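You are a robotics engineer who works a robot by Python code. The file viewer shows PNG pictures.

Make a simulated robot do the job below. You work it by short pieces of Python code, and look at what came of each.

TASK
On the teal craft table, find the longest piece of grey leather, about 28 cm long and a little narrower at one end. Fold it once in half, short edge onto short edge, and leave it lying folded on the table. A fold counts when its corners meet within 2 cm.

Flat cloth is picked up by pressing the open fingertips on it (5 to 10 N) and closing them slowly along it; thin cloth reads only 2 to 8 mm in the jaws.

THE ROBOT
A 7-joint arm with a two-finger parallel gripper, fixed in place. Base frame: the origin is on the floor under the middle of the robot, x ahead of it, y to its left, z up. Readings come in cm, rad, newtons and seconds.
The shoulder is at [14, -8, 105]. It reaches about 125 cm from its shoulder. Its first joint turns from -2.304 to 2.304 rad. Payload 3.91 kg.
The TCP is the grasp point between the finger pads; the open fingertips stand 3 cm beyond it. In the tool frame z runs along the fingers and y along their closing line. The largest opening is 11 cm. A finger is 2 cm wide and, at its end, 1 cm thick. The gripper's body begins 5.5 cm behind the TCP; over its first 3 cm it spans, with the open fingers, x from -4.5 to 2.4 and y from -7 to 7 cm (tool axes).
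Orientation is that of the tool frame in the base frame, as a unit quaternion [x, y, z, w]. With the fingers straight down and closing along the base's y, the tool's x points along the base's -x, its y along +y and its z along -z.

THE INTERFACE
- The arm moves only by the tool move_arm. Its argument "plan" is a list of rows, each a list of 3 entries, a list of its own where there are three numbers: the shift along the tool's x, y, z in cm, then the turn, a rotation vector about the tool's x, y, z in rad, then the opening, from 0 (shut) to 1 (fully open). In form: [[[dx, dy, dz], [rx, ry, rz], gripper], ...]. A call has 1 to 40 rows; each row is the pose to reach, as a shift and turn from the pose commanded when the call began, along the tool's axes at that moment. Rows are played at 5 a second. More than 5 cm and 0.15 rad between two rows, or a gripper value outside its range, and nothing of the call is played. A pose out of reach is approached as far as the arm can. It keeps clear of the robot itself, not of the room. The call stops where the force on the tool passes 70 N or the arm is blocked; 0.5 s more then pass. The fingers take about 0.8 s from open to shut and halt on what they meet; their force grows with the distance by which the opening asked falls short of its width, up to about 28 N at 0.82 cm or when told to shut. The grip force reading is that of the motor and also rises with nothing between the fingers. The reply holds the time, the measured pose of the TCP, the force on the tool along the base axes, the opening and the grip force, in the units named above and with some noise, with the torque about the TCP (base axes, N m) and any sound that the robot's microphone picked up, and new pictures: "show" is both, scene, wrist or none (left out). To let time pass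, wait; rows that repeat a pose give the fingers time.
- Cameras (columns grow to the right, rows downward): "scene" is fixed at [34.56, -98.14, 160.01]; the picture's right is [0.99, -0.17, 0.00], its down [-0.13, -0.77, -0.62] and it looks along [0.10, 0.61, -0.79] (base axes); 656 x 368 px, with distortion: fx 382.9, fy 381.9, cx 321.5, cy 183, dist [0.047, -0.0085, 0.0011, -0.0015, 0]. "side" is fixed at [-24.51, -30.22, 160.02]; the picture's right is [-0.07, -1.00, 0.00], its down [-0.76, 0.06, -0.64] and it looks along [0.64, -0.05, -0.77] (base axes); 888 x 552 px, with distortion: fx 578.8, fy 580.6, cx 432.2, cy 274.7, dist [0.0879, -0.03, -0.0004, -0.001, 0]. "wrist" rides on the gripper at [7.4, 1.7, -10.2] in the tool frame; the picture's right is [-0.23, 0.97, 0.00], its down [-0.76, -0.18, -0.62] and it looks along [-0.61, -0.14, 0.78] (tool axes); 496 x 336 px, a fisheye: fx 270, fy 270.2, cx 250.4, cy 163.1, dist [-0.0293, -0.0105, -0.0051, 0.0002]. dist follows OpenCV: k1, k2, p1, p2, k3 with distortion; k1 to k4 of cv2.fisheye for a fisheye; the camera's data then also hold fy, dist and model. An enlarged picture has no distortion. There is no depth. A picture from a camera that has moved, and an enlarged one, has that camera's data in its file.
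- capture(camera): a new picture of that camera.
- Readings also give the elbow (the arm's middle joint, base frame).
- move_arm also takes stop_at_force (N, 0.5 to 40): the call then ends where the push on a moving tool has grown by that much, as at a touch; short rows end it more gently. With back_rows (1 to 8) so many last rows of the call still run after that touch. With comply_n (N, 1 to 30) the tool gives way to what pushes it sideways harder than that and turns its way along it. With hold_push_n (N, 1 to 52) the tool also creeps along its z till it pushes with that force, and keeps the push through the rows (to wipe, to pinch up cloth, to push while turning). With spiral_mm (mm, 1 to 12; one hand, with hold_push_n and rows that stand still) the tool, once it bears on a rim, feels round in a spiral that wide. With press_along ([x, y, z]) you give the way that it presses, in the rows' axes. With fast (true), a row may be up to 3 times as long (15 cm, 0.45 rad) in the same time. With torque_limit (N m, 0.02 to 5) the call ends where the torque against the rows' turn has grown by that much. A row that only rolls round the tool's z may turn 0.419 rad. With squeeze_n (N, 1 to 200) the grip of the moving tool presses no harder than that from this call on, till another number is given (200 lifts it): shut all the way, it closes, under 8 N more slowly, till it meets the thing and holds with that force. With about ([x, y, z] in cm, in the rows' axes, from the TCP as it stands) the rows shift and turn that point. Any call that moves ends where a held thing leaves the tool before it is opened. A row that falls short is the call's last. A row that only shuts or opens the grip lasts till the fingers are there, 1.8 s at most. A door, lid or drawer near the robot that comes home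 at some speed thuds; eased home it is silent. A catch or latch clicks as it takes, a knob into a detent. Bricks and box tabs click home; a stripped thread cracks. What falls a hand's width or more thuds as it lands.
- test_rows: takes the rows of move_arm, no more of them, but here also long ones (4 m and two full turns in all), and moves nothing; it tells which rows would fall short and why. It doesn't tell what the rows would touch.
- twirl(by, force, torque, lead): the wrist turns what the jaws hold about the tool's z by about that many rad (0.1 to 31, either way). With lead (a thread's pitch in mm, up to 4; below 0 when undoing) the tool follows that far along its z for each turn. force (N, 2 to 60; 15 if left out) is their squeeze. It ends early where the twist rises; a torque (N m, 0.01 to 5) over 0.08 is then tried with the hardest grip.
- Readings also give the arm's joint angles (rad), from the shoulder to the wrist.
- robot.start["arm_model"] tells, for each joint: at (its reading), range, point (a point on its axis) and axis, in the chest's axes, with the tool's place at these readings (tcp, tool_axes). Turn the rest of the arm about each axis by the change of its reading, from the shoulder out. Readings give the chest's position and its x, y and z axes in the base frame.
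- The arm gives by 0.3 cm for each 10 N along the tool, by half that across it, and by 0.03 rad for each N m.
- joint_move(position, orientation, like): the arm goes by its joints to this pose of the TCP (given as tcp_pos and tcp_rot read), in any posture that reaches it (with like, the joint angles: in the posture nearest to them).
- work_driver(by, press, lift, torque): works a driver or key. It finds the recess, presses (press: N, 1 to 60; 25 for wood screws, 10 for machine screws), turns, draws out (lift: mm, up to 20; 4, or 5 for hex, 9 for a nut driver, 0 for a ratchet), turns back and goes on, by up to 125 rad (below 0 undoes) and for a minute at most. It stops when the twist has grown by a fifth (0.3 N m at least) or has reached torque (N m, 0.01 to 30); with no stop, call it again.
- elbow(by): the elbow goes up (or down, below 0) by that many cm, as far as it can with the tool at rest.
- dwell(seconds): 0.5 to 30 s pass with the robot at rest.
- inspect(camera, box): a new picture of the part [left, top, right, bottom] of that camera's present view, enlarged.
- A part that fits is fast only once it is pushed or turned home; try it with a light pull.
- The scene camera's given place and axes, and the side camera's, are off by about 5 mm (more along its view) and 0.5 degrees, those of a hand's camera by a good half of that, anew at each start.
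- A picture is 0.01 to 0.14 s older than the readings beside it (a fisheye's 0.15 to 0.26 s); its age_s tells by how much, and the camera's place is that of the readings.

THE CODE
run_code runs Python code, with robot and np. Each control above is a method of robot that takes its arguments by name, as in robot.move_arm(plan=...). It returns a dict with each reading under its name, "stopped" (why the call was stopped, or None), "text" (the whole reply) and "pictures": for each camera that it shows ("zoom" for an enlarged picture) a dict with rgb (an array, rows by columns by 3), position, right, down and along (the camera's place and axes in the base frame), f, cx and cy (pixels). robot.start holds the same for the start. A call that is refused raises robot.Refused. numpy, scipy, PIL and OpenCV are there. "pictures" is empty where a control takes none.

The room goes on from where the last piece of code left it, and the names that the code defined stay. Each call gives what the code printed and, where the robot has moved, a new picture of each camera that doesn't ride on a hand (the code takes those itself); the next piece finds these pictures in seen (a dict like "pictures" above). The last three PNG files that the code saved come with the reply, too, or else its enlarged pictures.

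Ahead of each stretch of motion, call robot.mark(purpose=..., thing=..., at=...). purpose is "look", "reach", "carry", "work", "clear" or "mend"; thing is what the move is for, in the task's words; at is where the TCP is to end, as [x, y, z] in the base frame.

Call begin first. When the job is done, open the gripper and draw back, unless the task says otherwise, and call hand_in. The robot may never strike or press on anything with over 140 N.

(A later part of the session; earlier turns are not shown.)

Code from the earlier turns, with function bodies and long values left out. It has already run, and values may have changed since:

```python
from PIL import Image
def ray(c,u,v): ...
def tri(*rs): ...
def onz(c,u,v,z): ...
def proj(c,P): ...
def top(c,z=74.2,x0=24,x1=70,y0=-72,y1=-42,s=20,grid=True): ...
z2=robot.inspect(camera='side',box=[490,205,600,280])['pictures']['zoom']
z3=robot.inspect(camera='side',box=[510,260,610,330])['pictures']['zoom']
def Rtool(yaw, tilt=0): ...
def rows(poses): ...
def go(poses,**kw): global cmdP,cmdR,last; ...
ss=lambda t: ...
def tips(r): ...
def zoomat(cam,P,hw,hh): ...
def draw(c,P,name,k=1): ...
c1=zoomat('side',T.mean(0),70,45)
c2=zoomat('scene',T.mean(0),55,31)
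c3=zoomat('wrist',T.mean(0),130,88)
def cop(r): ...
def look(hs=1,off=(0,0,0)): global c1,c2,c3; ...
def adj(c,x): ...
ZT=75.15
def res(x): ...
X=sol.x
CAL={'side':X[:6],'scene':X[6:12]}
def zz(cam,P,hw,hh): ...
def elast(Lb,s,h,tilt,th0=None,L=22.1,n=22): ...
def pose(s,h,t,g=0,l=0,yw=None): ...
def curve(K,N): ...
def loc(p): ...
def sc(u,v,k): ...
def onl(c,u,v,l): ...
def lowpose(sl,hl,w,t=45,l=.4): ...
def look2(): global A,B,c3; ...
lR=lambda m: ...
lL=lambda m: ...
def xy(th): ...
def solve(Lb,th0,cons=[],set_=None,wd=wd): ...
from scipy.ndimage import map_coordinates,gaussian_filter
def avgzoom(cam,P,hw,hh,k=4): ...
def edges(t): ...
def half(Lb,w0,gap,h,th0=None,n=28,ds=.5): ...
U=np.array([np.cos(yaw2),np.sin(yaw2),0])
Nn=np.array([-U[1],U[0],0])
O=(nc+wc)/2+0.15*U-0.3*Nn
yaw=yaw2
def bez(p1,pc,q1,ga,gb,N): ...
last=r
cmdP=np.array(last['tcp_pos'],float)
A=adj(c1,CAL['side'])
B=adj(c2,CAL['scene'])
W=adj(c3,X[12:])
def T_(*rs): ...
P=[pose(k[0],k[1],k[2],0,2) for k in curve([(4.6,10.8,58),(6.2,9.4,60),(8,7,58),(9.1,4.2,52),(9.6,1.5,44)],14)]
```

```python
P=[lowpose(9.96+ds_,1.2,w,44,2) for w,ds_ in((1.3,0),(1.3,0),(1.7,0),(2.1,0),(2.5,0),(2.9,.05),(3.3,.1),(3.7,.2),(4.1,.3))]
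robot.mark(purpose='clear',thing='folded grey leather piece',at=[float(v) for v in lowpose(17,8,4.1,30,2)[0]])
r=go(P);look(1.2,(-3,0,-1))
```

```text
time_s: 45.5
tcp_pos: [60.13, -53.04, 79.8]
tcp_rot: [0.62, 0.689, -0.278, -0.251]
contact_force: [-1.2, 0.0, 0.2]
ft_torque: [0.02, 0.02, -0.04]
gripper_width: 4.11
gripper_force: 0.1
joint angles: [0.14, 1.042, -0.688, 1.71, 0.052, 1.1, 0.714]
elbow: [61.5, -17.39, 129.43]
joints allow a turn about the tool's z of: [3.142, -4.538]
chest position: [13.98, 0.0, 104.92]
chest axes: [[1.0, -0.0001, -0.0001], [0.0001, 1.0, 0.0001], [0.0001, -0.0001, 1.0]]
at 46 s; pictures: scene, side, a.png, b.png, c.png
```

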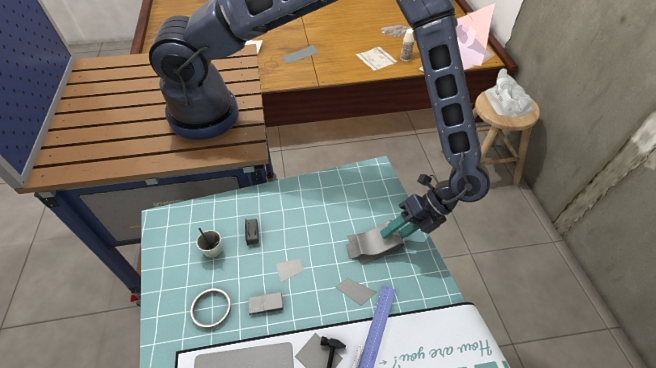

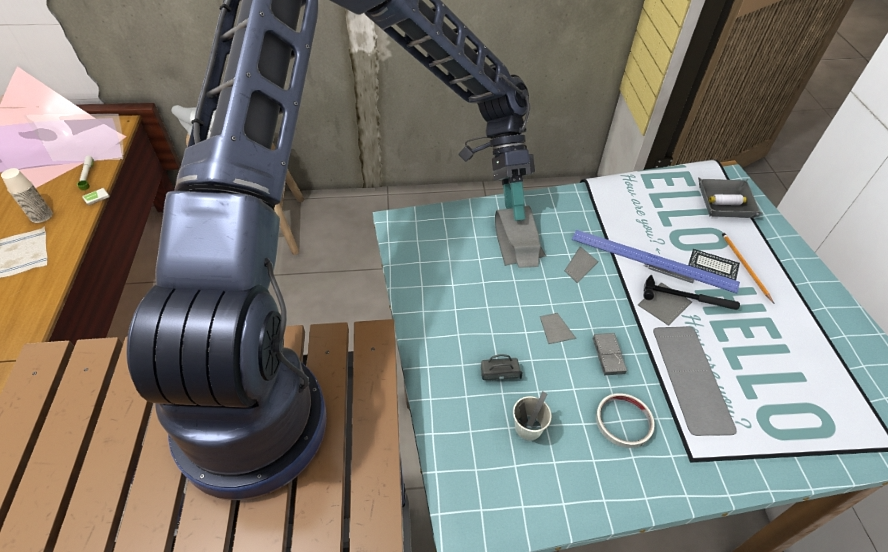

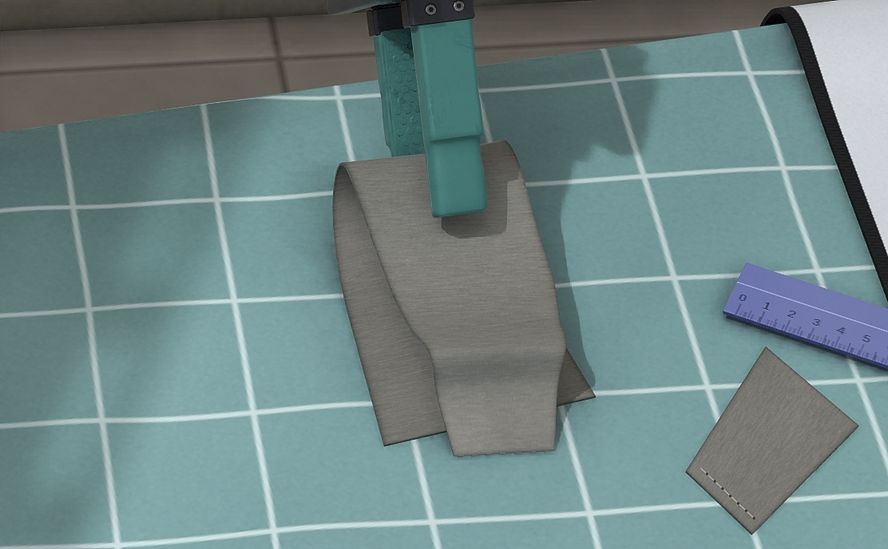

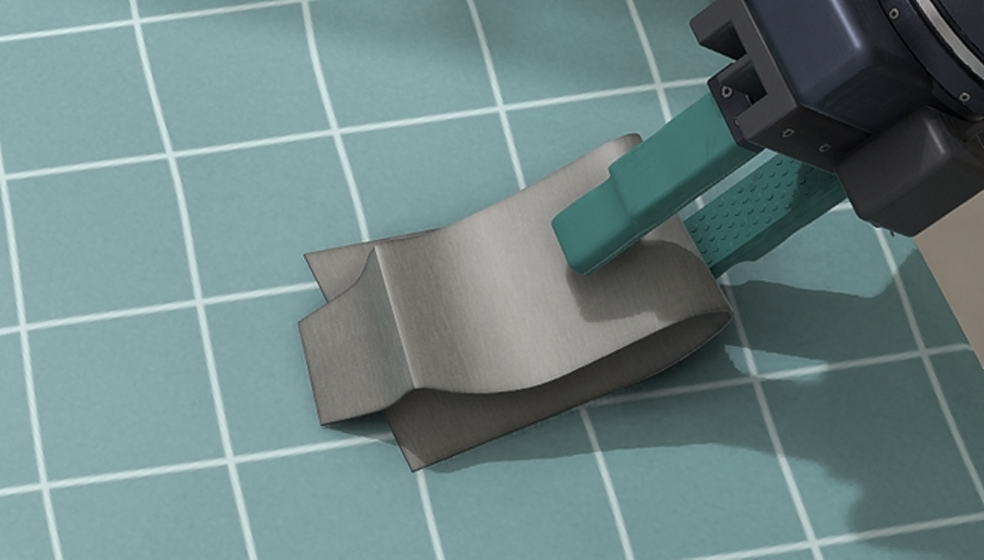

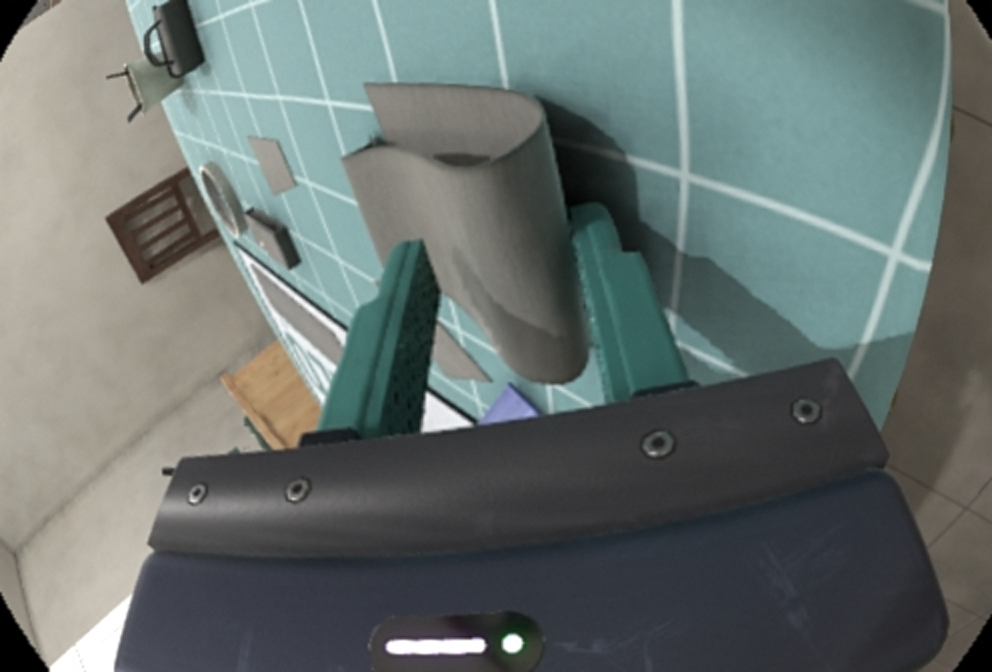

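```python
P=[lowpose(10.26+3.6*ss(i/9),1.2,4.1,44-6*ss(i/9),2) for i in range(1,10)]
r=go(P);look(1.2,(-5,0,-1))
```

```text
time_s: 47.9
tcp_pos: [63.35, -52.52, 79.96]
tcp_rot: [0.632, 0.703, -0.243, -0.218]
contact_force: [0.6, -0.1, 0.1]
ft_torque: [0.01, 0.01, -0.01]
gripper_width: 4.11
gripper_force: 0.0
joint angles: [0.154, 1.014, -0.654, 1.684, 0.101, 1.07, 0.709]
elbow: [60.94, -18.15, 130.42]
joints allow a turn about the tool's z of: [3.142, -4.538]
chest position: [13.98, 0.0, 104.92]
chest axes: [[1.0, -0.0001, -0.0001], [0.0001, 1.0, 0.0001], [0.0001, -0.0001, 1.0]]
at 48 s; pictures: scene, side, a.png, b.png, c.png
```

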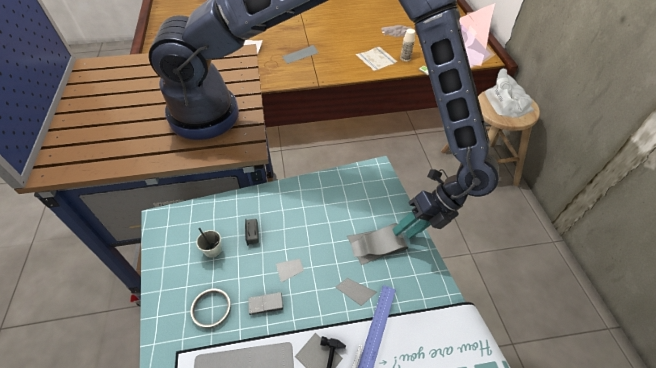

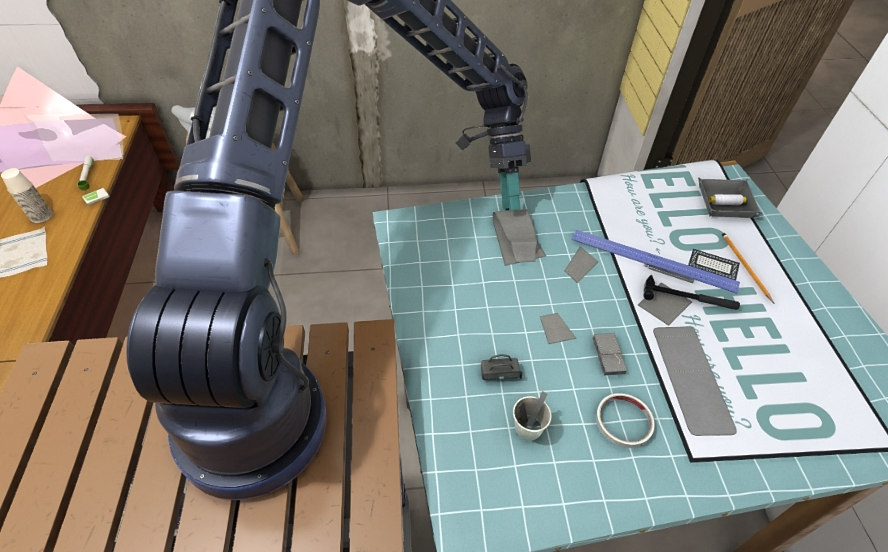

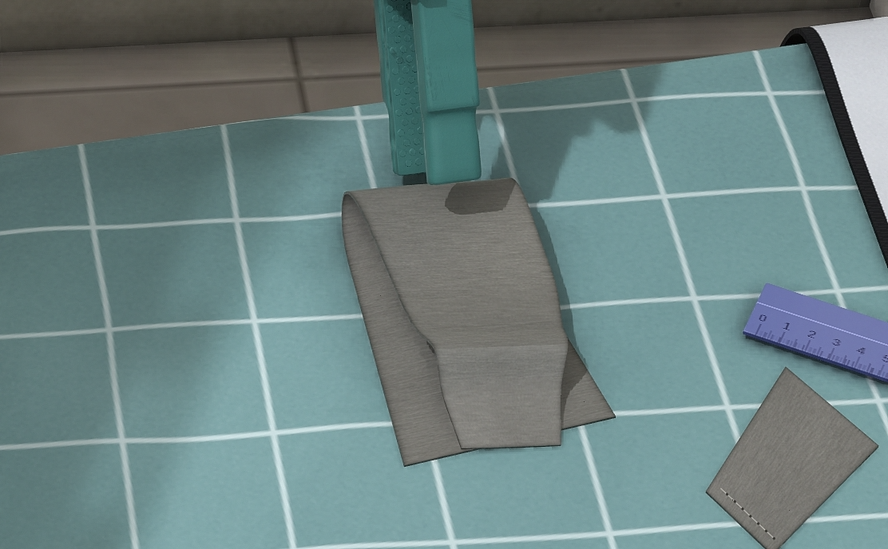

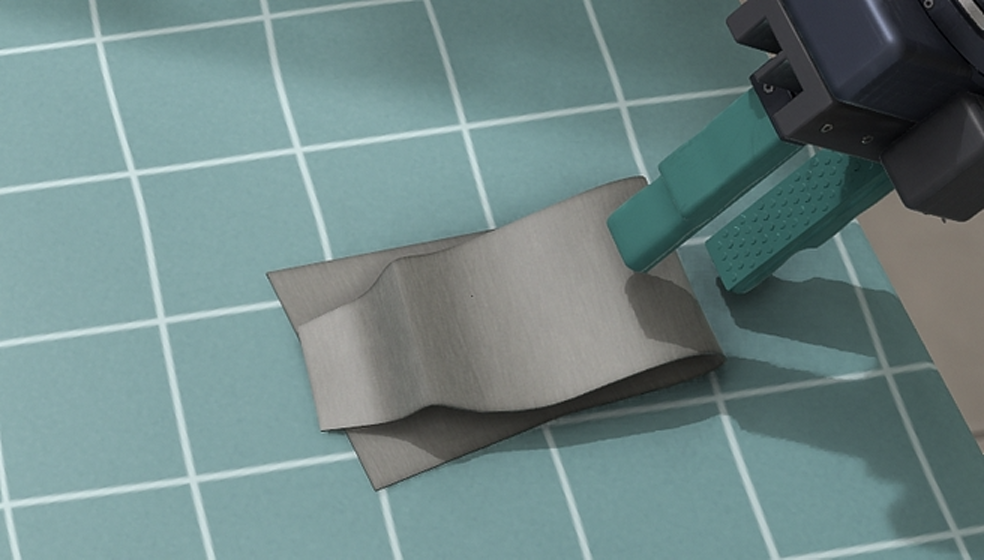

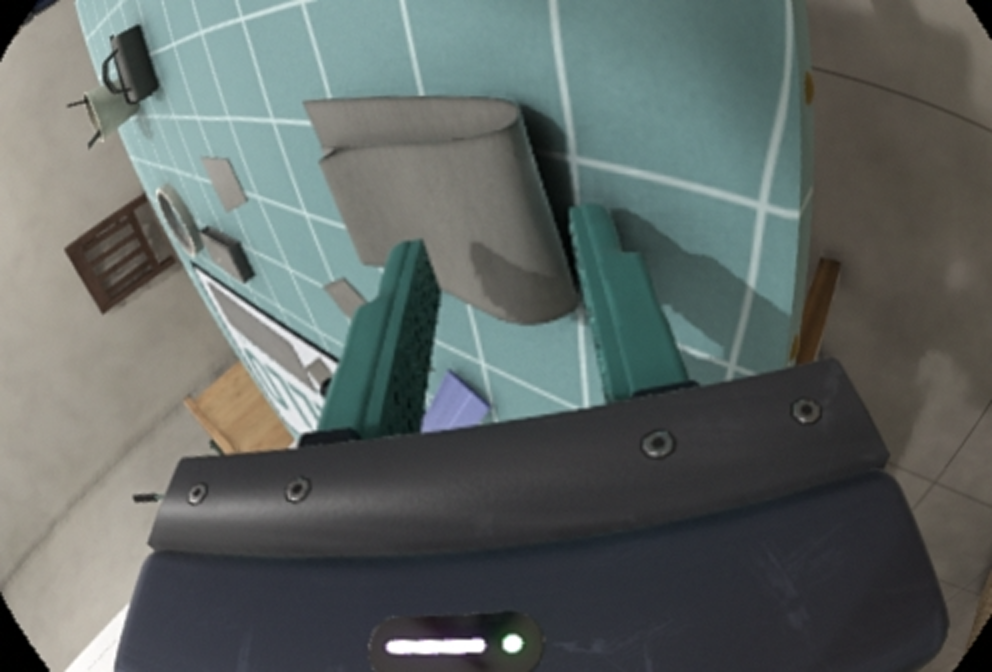

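```python
A=adj(c1,CAL['side']);B=adj(c2,CAL['scene']);W=adj(c3,X[12:])
C={}
for k,p,q in [('wL',(404,466),(266,272)),('wR',(616,417),(377,490)),('nL',(462,448),(298,326)),('nR',(560,445),(321,431)),('humpL',(436,346),(396,260)),('humpR',(566,343),(432,404))]:
    C[k],e=tri(ray(A,*p),ray(B,*sc(*q,1.5)));print(k,loc(C[k]),np.round(e,2))
print('L',np.linalg.norm(C['wL']-C['nL']),'R',np.linalg.norm(C['wR']-C['nR']),'widths',np.linalg.norm(C['wL']-C['wR']),np.linalg.norm(C['nL']-C['nR']))
print('centres',(C['nL']+C['nR']-C['wL']-C['wR'])/2)
print('loop top',loc(onl(B,*sc(690,354,1.5),-1.3)))
s1=zz('side',[48,-56,75],110,80);Image.fromarray(top(s1,ZT)).save('a.png')
```

```text
wL [-0.66  6.3  -0.05] [0.01 0.01]
wR [ 0.26 -2.35 -0.08] [0.02 0.02]
nL [-0.31  3.95  0.1 ] [0. 0.]
nR [-0.76  0.17 -0.09] [0.03 0.03]
humpL [3.06 4.25 2.31] [0.01 0.01]
humpR [ 2.54 -0.84  1.92] [0.04 0.04]
L 2.3833123129931826 R 2.717923422467949 widths 8.704621669022751 3.811653684751903
centres [-0.34279879  0.04597468  0.0707978 ]
loop top [11.29 -1.3   1.59]
at 48 s; pictures: a.png
```

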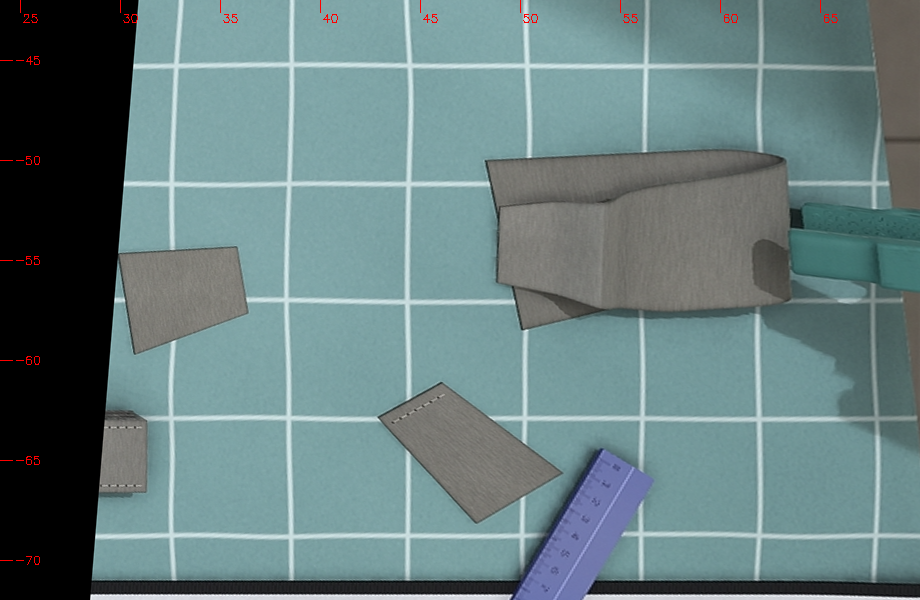

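```python
from scipy.ndimage import rotate
def grain(c,x,y,hw=1.4,hh=1.6):
    t=top(adj(c,CAL['side']),ZT,x0=x-hw-.4,x1=x+hw+.4,y0=y-hh-.4,y1=y+hh+.4,s=60,grid=False).astype(float).mean(2)
    t-=gaussian_filter(t,8);an=np.arange(-8,12,.2)
    v=[rotate(t,-a,reshape=False,order=3)[24:-24,24:-24].mean(0).var() for a in an];return round(an[np.argmax(v)],1)
print([(x,grain(z3,x,y)) for x,y in((36.3,-58.4),(39,-58.3),(42,-58.2),(45,-57.6))])
print([(x,grain(z2,x,y,hh=2.8)) for x,y in((48,-57),(51,-56.4),(54,-55.8),(57,-55.4),(59.4,-55.2))])
```

```text
[(36.3, np.float64(4.6)), (39, np.float64(2.0)), (42, np.float64(-0.4)), (45, np.float64(-0.2))]
[(48, np.float64(5.0)), (51, np.float64(0.8)), (54, np.float64(3.2)), (57, np.float64(-0.2)), (59.4, np.float64(-0.4))]
at 48 s; pictures: none, as the robot has not moved
```

```python
def f1pose(s,l,h,w,t,dy):
    q=Rtool(yaw+np.radians(dy),np.radians(t));return (O+s*U+l*Nn+[0,0,h]+q.apply([0,w/2+.5,-3]),q,w/11)
wq=8.5
end=f1pose(3.5,1.5,.3,wq,-9,3)
robot.mark(purpose='mend',thing='wrinkle and fold of the grey leather piece: press flat',at=[float(v) for v in end[0]])
p1,q1,_=f1pose(2.8,1.7,2.9,wq,-9,3)
P=bez(p1,(cmdP+p1)/2+[0,0,5],q1,4.1/11,wq/11,12)
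for p,q,g in P:
    t_=tips({'tcp_pos':p,'tcp_rot':q.as_quat(),'gripper_width':g*11});print(loc(t_[:4].mean(0)),loc(t_[4:].mean(0)))
P+=[f1pose(2.8+.7*max(0,(2.1-h)/1.8),1.7-.2*max(0,(2.1-h)/1.8),h,wq,-9,3) for h in(2.5,2.1,1.7,1.3,.95,.65,.42,.3)]
print(robot.test_rows(plan=rows(P))['text'])
```

```text
[10.12  2.    4.15] [14.26  2.    1.02]
[9.8  1.98 4.46] [14.27  2.    1.39]
[9.29 1.96 4.91] [14.26  2.01  1.96]
[8.6  1.94 5.4 ] [14.21  2.02  2.68]
[7.74 1.9  5.84] [14.07  2.04  3.49]
[6.7  1.86 6.08] [13.77  2.06  4.25]
[5.56 1.82 5.92] [13.31  2.08  4.74]
[4.51 1.78 5.3 ] [12.85  2.11  4.84]
[3.73 1.75 4.46] [12.53  2.14  4.72]
[3.21 1.72 3.67] [12.33  2.17  4.55]
[2.9  1.71 3.11] [12.21  2.18  4.43]
[2.8 1.7 2.9] [12.17  2.19  4.39]
every row is in reach
at 48 s; pictures: scene, side
```

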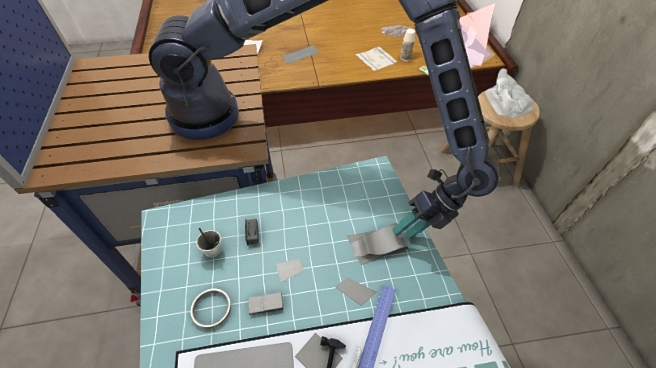

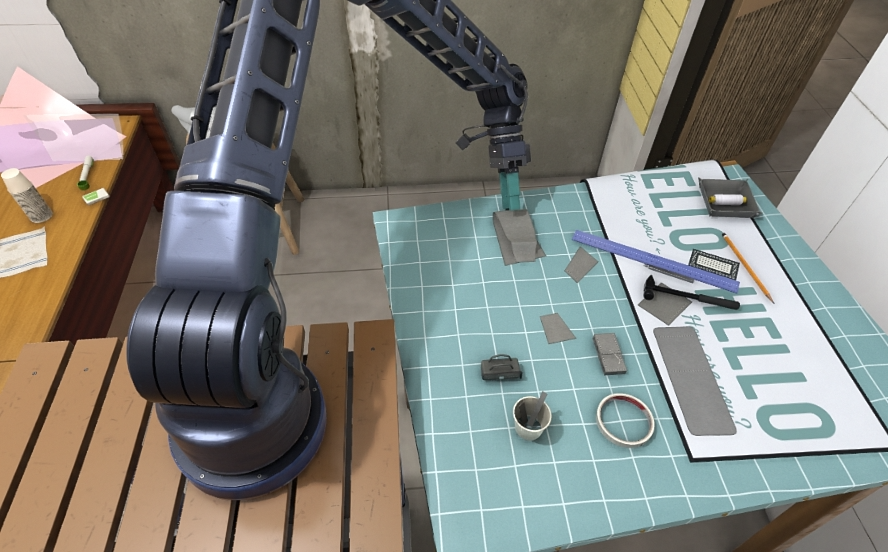

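```python
r=go(P);cop(r);look(1.2,(-1,0,0))
```

```text
time_s: 52.2
tcp_pos: [56.91, -53.55, 79.33]
tcp_rot: [0.646, 0.759, 0.059, 0.051]
contact_force: [-0.2, 0.1, 0.9]
ft_torque: [-0.01, -0.01, -0.01]
gripper_width: 8.52
gripper_force: 0.0
joint angles: [0.771, 0.691, -0.105, 2.063, 0.59, 0.363, 0.01]
elbow: [40.84, -34.74, 143.87]
joints allow a turn about the tool's z of: [3.491, -4.538]
chest position: [13.98, 0.0, 104.92]
chest axes: [[1.0, -0.0001, -0.0001], [0.0001, 1.0, 0.0001], [0.0001, -0.0001, 1.0]]
cop x,y 1.7777777777777777 -1.4444444444444446
at 52 s; pictures: scene, side, a.png, b.png, c.png
```

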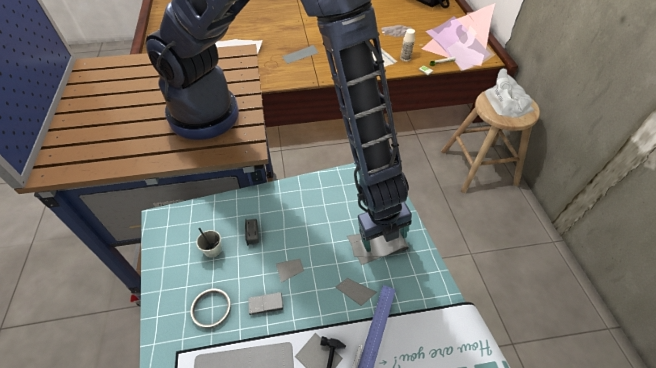

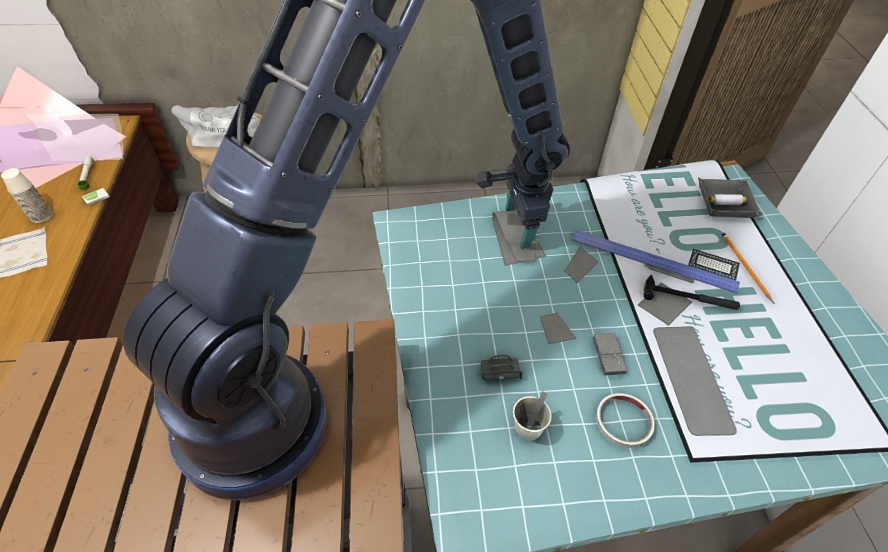

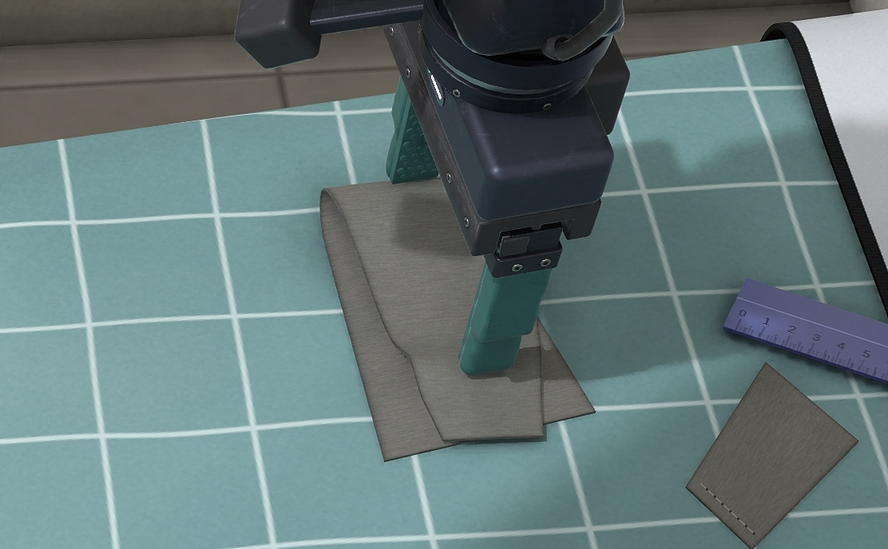

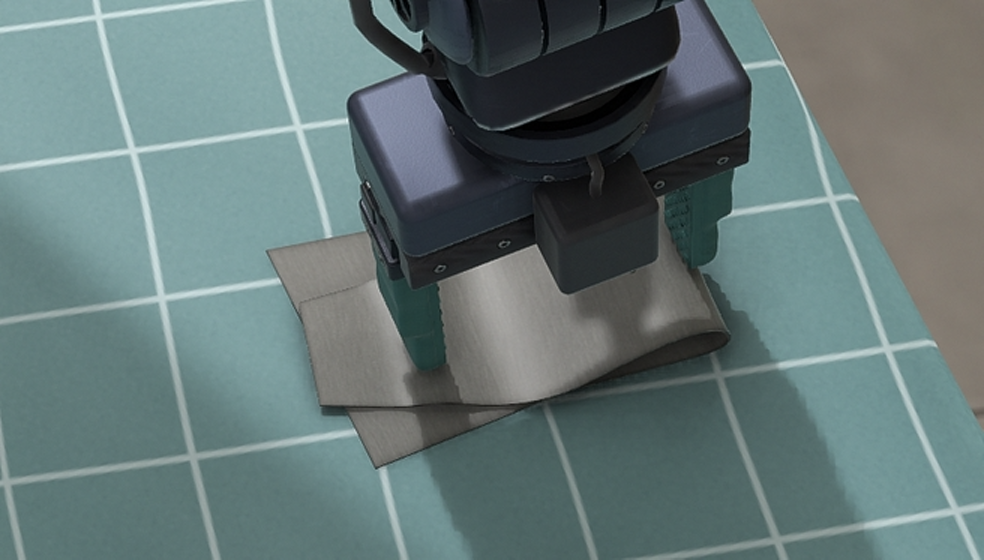

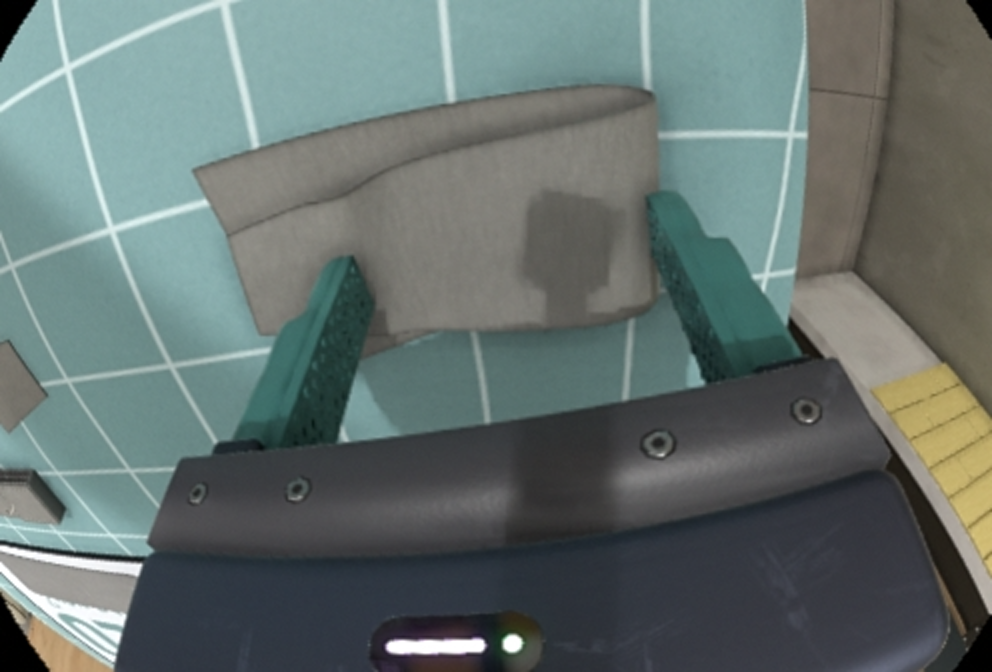

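```python
A=adj(c1,CAL['side']);B=adj(c2,CAL['scene']);W=adj(c3,X[12:])
t_=tips(last);print(loc(t_[:4].mean(0)),loc(t_[4:].mean(0)))
print('noseL',T_(ray(A,323,190),ray(W,*sc(656,98,2))),'noseR',T_(ray(B,*sc(731,338,1.5)),ray(W,*sc(656,304,2))))
for q in[(545,400),(600,376),(650,350),(690,334),(715,330),(730,338),(720,350),(690,359)]:print(loc(onl(B,*sc(*q,1.5),-1.45)))
B2=avgzoom('scene',O+9*U,55,31);Image.fromarray(B2['rgb'][60:300,200:560]).resize((1080,720),Image.LANCZOS).save('b.png')
```

```text
[3.39 1.6  0.38] [12.78  2.06  1.86]
noseL (array([13.14,  5.2 ,  0.91]), array([0.05, 0.05])) noseR (array([12.71, -1.66,  1.1 ]), array([0.04, 0.04]))
[ 6.44 -1.45 -0.36]
[ 8.27 -1.45  0.35]
[ 9.88 -1.45  1.3 ]
[11.21 -1.45  1.71]
[12.12 -1.45  1.52]
[12.81 -1.45  0.64]
[12.59 -1.45 -0.07]
[11.53 -1.45 -0.15]
at 52 s; pictures: b.png
```

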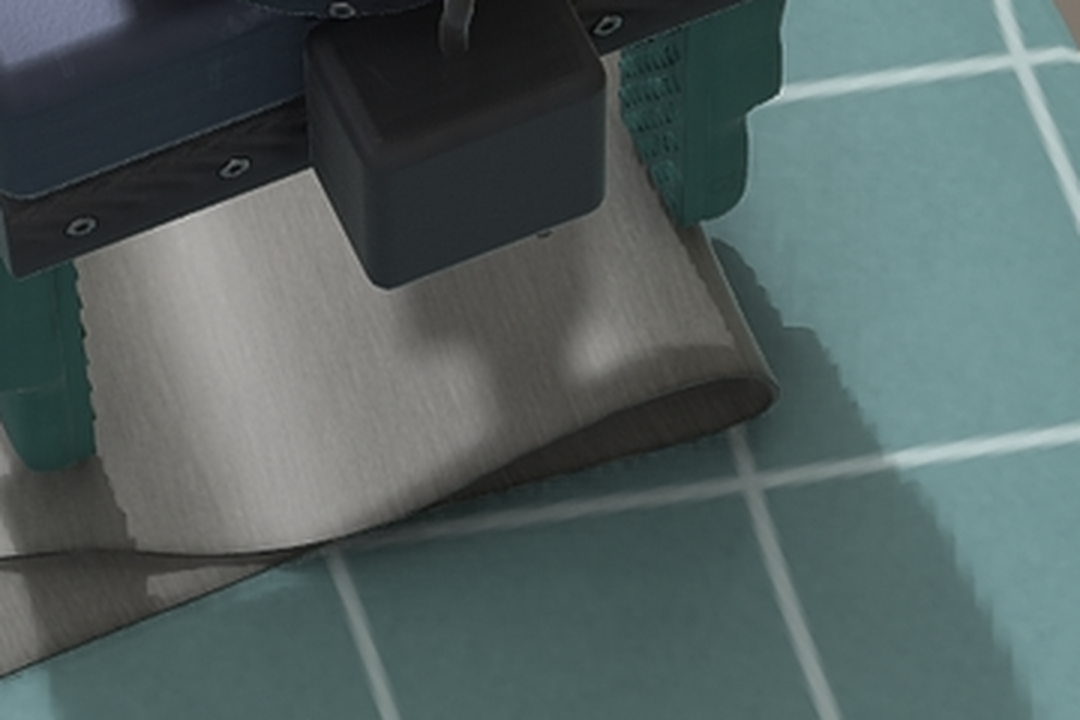

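```python
wq=8.0
P=[f1pose(3.5,1.5,.3,wq,-9,3)]+[f1pose(3.5,1.5,.3-.08*ss(i/6),wq,-9+9*ss(i/6),3) for i in range(1,7)]
robot.mark(purpose='work',thing='fold of the grey leather piece: press the crease',at=[float(v) for v in P[-1][0]])
r=go(P,stop_at_force=15);cop(r)
if not r['stopped']:
    r=robot.move_arm(plan=[[[0,0,0.1],[0,0,0],wq/11]]*5,hold_push_n=12);last=r;print(r['text']);cop(r)
look(1.2,(-1,0,0))
```

```text
time_s: 54.1
tcp_pos: [57.34, -53.47, 78.49]
tcp_rot: [0.648, 0.761, 0.0, 0.002]
contact_force: [-0.2, 0.2, 1.3]
ft_torque: [0.0, 0.0, -0.04]
gripper_width: 7.92
gripper_force: 0.1
joint angles: [0.565, 0.738, -0.3, 2.016, 0.476, 0.452, 0.185]
elbow: [46.71, -30.28, 142.31]
joints allow a turn about the tool's z of: [3.316, -4.538]
chest position: [13.98, 0.0, 104.92]
chest axes: [[1.0, -0.0001, -0.0001], [0.0001, 1.0, 0.0001], [0.0001, -0.0001, 1.0]]
cop x,y 0.4615384615384615 -0.4615384615384615
time_s: 55.2
tcp_pos: [57.28, -53.61, 78.21]
tcp_rot: [0.648, 0.761, 0.0, 0.0]
contact_force: [-1.3, 1.3, 11.7]
mean force: [-0.62, 1.39, 10.91]
ft_torque: [0.07, 0.04, -0.03]
gripper_width: 7.91
gripper_force: 0.1
joint angles: [0.565, 0.744, -0.3, 2.014, 0.476, 0.45, 0.187]
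elbow: [46.51, -30.65, 141.7]
joints allow a turn about the tool's z of: [3.316, -4.538]
chest position: [13.96, 0.02, 104.92]
chest axes: [[1.0, -0.0001, 0.0001], [0.0001, 1.0, -0.0001], [-0.0001, 0.0001, 1.0]]
cop x,y -0.008547008547008555 0.264957264957265
at 55 s; pictures: scene, side, a.png, b.png, c.png
```

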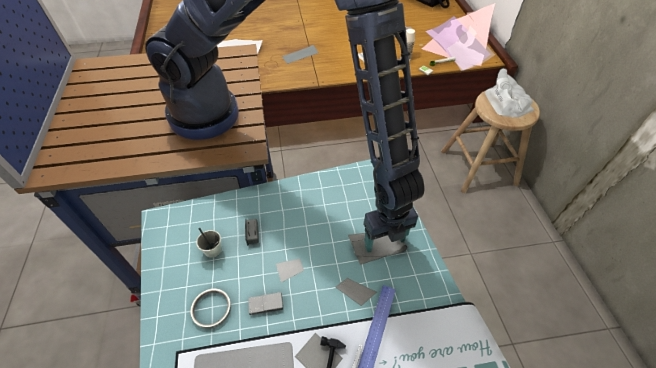

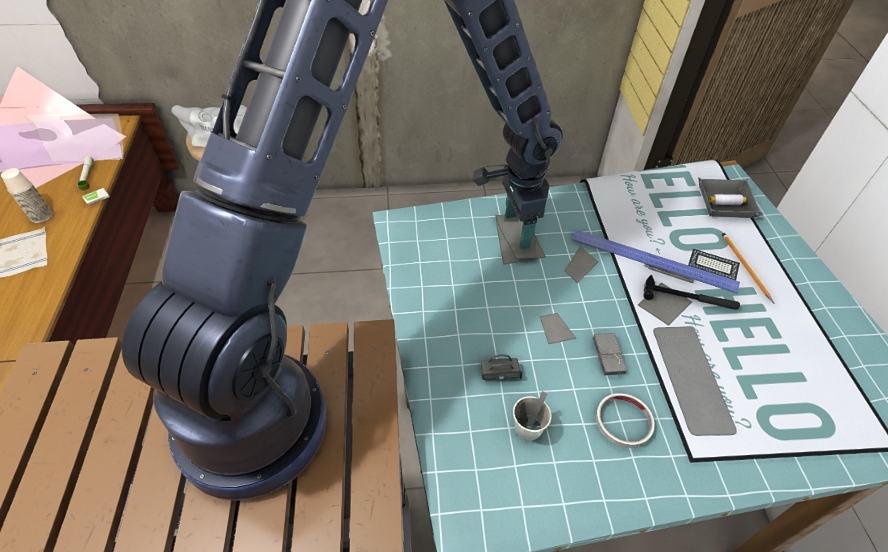

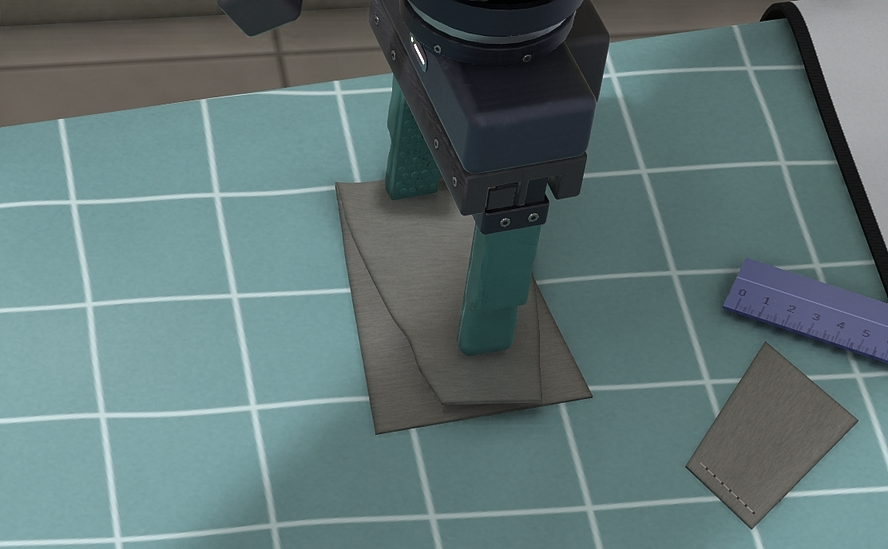

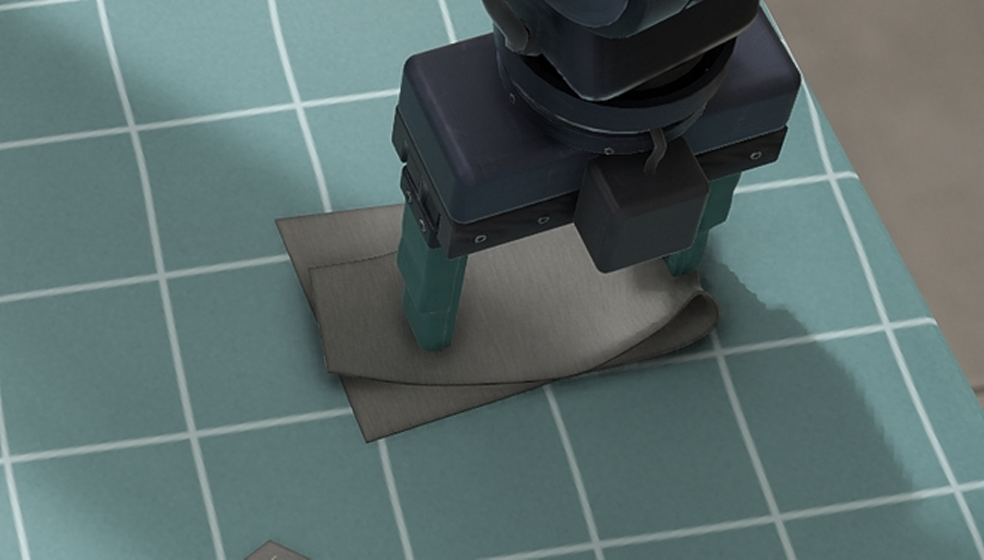

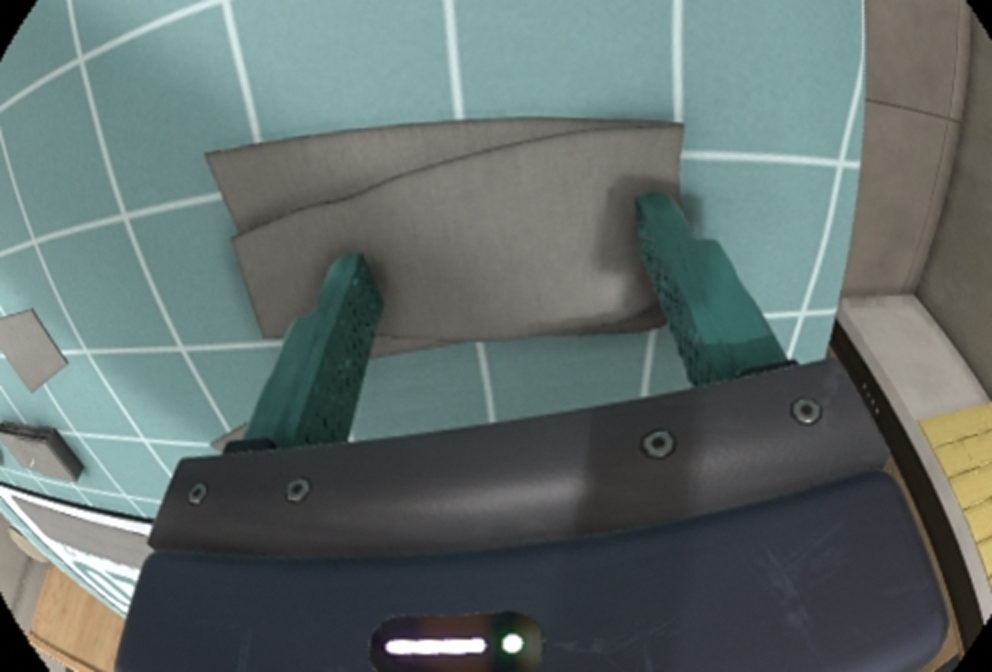

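```python
cmdP=np.array(last['tcp_pos'],float)-[0,0,0.35];cmdR=P[-1][1]
robot.mark(purpose='clear',thing='folded grey leather piece',at=[57.3,-53.6,82.5])
r=go([(cmdP+[0,0,h],cmdR,wq/11) for h in(.3,.6,.9,1.3,1.8,2.5,3.3,4.1,4.6)])
look(1.2,(-1,0,-3.5))
```

```text
time_s: 57.5
tcp_pos: [57.4, -53.43, 82.51]
tcp_rot: [0.648, 0.761, -0.001, 0.001]
contact_force: [-0.7, -0.5, 0.2]
ft_torque: [0.0, -0.01, 0.01]
gripper_width: 7.92
gripper_force: 0.1
joint angles: [0.532, 0.677, -0.342, 2.025, 0.443, 0.511, 0.215]
elbow: [45.18, -27.88, 144.51]
joints allow a turn about the tool's z of: [3.316, -4.538]
chest position: [13.98, 0.0, 104.92]
chest axes: [[1.0, -0.0001, 0.0], [0.0001, 1.0, 0.0001], [0.0, -0.0001, 1.0]]
at 57 s; pictures: scene, side, a.png, b.png, c.png
```

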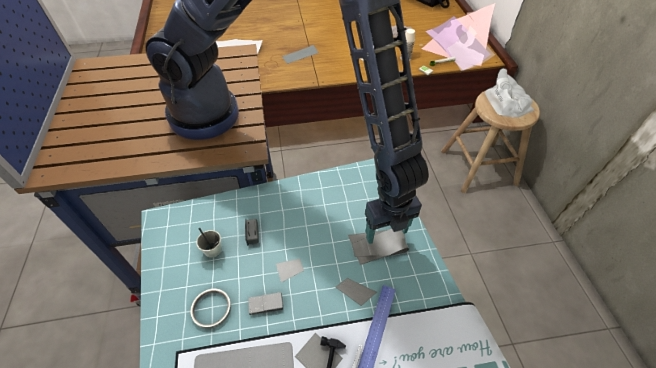

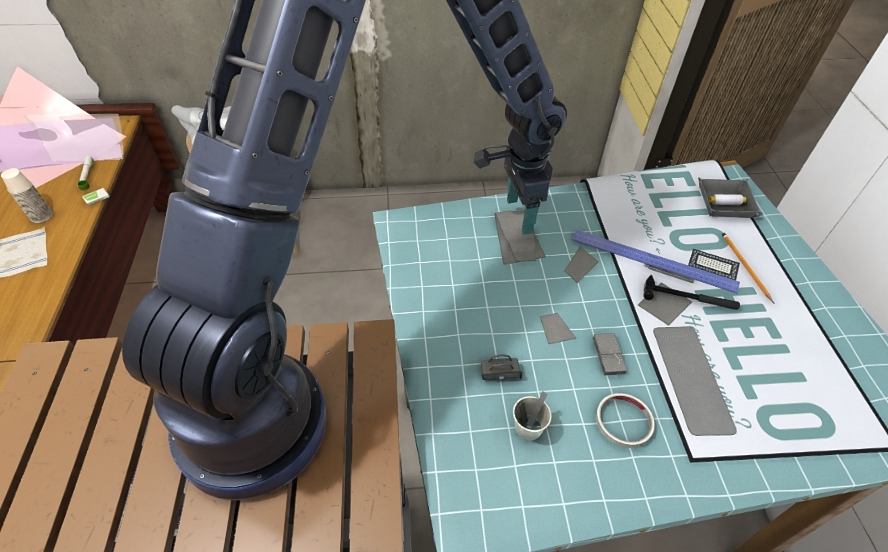

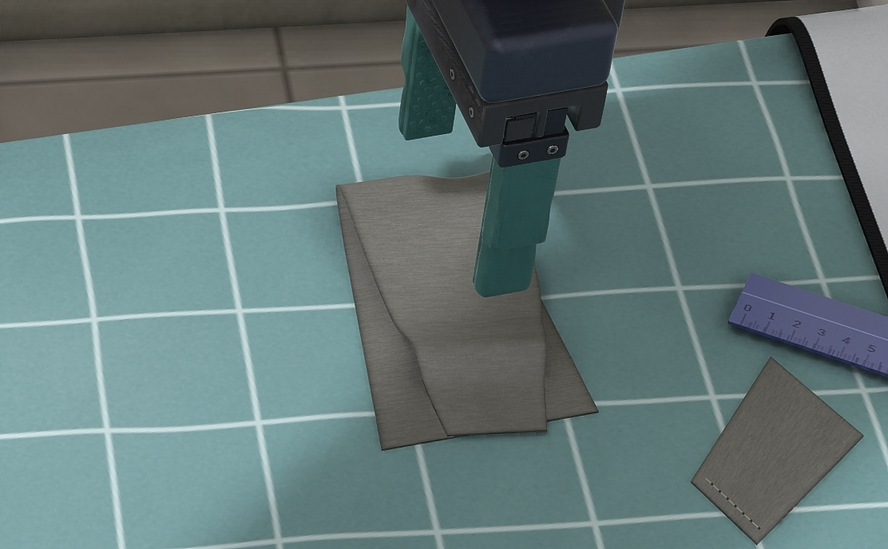

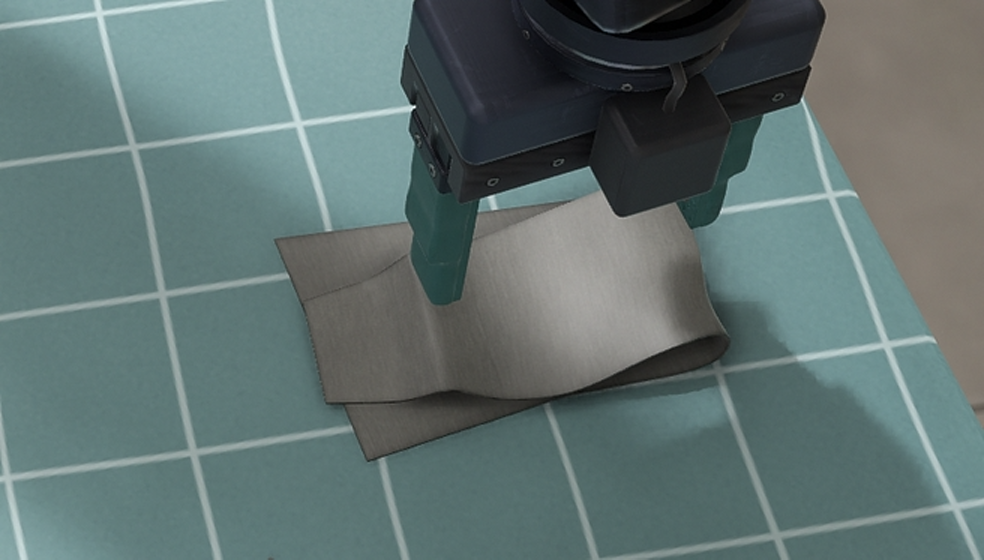

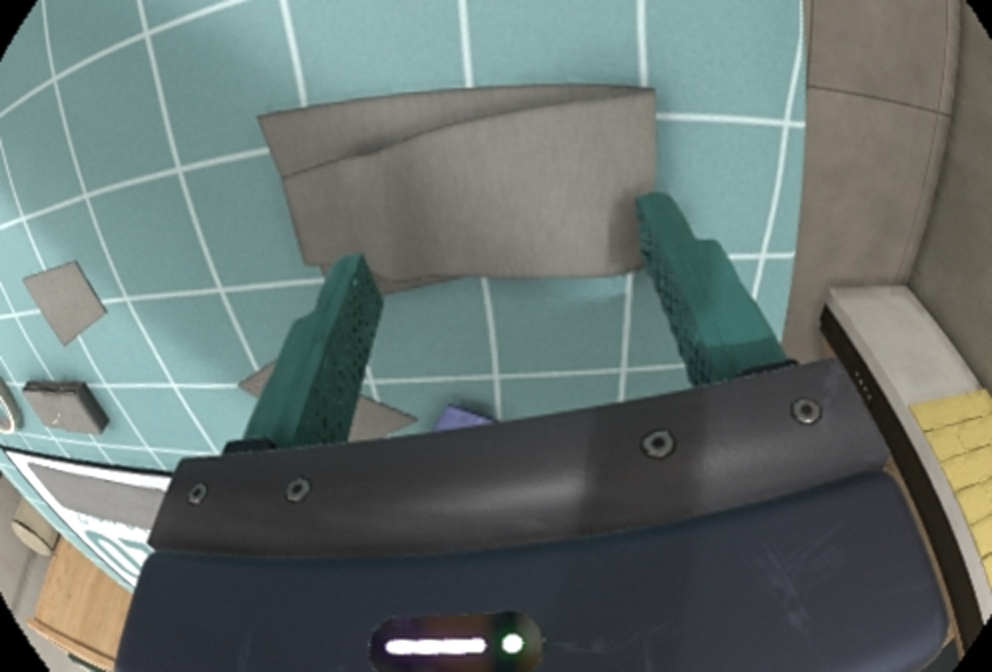

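```python
A=adj(c1,CAL['side']);B=adj(c2,CAL['scene']);W=adj(c3,X[12:])
def meas(L):
    for k,p,q in L:
        C[k],e=tri(ray(A,*p),ray(B,*sc(*q,1.5)));print(k,loc(C[k]),np.round(e,2))
    print('L',np.linalg.norm(C['wL']-C['nL']),'R',np.linalg.norm(C['wR']-C['nR']),'widths',np.linalg.norm(C['wL']-C['wR']),np.linalg.norm(C['nL']-C['nR']))
    print('centres',loc(O+(C['nL']+C['nR']-C['wL']-C['wR'])/2))
meas([('wL',(381,450),(275,239)),('wR',(598,412),(368,461)),('nL',(447,436),(305,302)),('nR',(547,431),(327,404)),('humpR',(545,343),(450,391))])
for q in[(600,380),(650,355),(690,339),(715,333),(729,340),(724,356),(700,370)]:print(loc(onl(B,*sc(*q,1.5),-1.9)))
```

```text
wL [-0.28  6.5  -0.11] [0.02 0.02]
wR [ 0.03 -2.18 -0.11] [0. 0.]
nL [-0.09  3.87 -0.05] [0. 0.]
nR [-0.61  0.07 -0.02] [0. 0.]
humpR [ 3.2  -0.93  0.7 ] [0.01 0.01]
L 2.6373165113109622 R 2.33766714381975 widths 8.683005126668506 3.8346336948730255
centres [-0.23 -0.19  0.07]
[ 8.04 -1.9   0.74]
[ 9.65 -1.9   1.61]
[10.98 -1.9   2.01]
[11.86 -1.9   1.97]
[12.5  -1.9   1.18]
[12.53 -1.9   0.08]
[11.78 -1.9  -0.5 ]
at 57 s; pictures: none, as the robot has not moved
```

```python
for q in((365,154),(375,151),(385,148)):print(T_(ray(A,414,343),ray(W,*sc(*q,2))))
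W2=zoomat('wrist',O+4*U+4*Nn,70,45);draw(W2,None,'c.png',2)
```

```text
(array([3.85, 4.25, 1.03]), array([0.08, 0.08]))
(array([4.12, 4.16, 0.72]), array([0.1, 0.1]))
(array([4.4 , 4.07, 0.41]), array([0.12, 0.12]))
at 57 s; pictures: c.png
```

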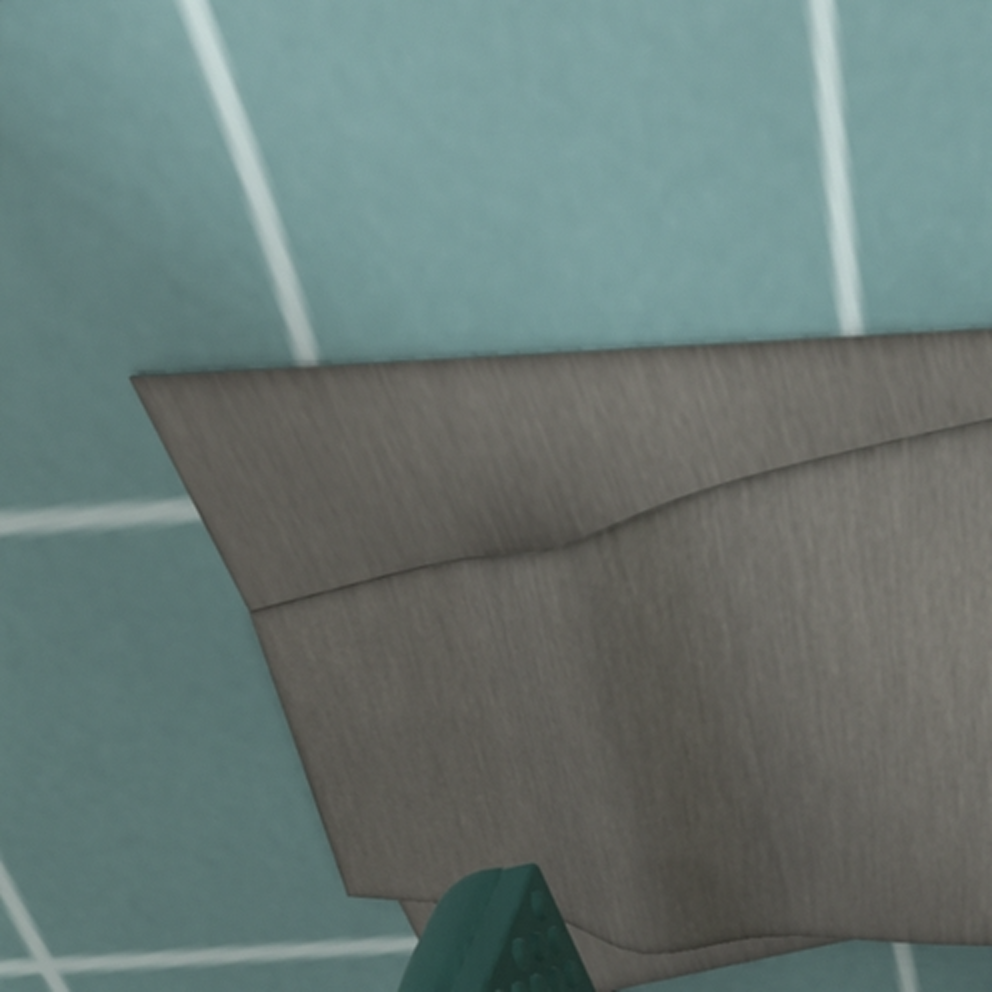

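```python
def f2pose(s,l,h,w,t,dy):
    q=Rtool(yaw+np.radians(dy),np.radians(t));return (O+s*U+l*Nn+[0,0,h]+q.apply([0,-w/2-.5,-3]),q,w/11)
robot.mark(purpose='work',thing='fold of the grey leather piece: press the crease',at=[float(v) for v in f2pose(12.4,-1.0,.3,wq,9,3)[0]])
p1,q1,_=f2pose(11.9,-1.0,2.5,wq,9,3)
P=bez(p1,p1+[0,0,1],q1,wq/11,wq/11,5)[:-1]+[f2pose(s,-1.0,h,wq,9,3) for s,h in((11.9,2.3),(11.95,1.8),(12.1,1.3),(12.25,.95),(12.3,.8))]
r=go(P);cop(r)
def look3():
    global A,B,W
    A=zz('side',O+6*U+2*Nn,75,48);B=zz('scene',O+6*U+2*Nn,58,33);W=adj(robot.capture(camera='wrist')['pictures']['wrist'],X[12:])
    draw(A,None,'a.png');draw(B,None,'b.png',1.5);draw(W,None,'c.png',2)
look3()
```

```text
time_s: 59.7
tcp_pos: [58.05, -56.36, 79.75]
tcp_rot: [0.647, 0.758, -0.058, -0.051]
contact_force: [-0.3, 1.2, 0.3]
ft_torque: [0.03, -0.04, 0.03]
gripper_width: 7.88
gripper_force: 0.0
joint angles: [0.44, 0.798, -0.454, 1.909, 0.346, 0.611, 0.332]
elbow: [50.84, -27.4, 140.24]
joints allow a turn about the tool's z of: [3.316, -4.538]
chest position: [13.98, 0.0, 104.92]
chest axes: [[1.0, -0.0001, -0.0001], [0.0001, 1.0, 0.0001], [0.0001, -0.0001, 1.0]]
cop x,y 16.333333333333336 -1.9999999999999998
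at 60 s; pictures: scene, side, a.png, b.png, c.png
```

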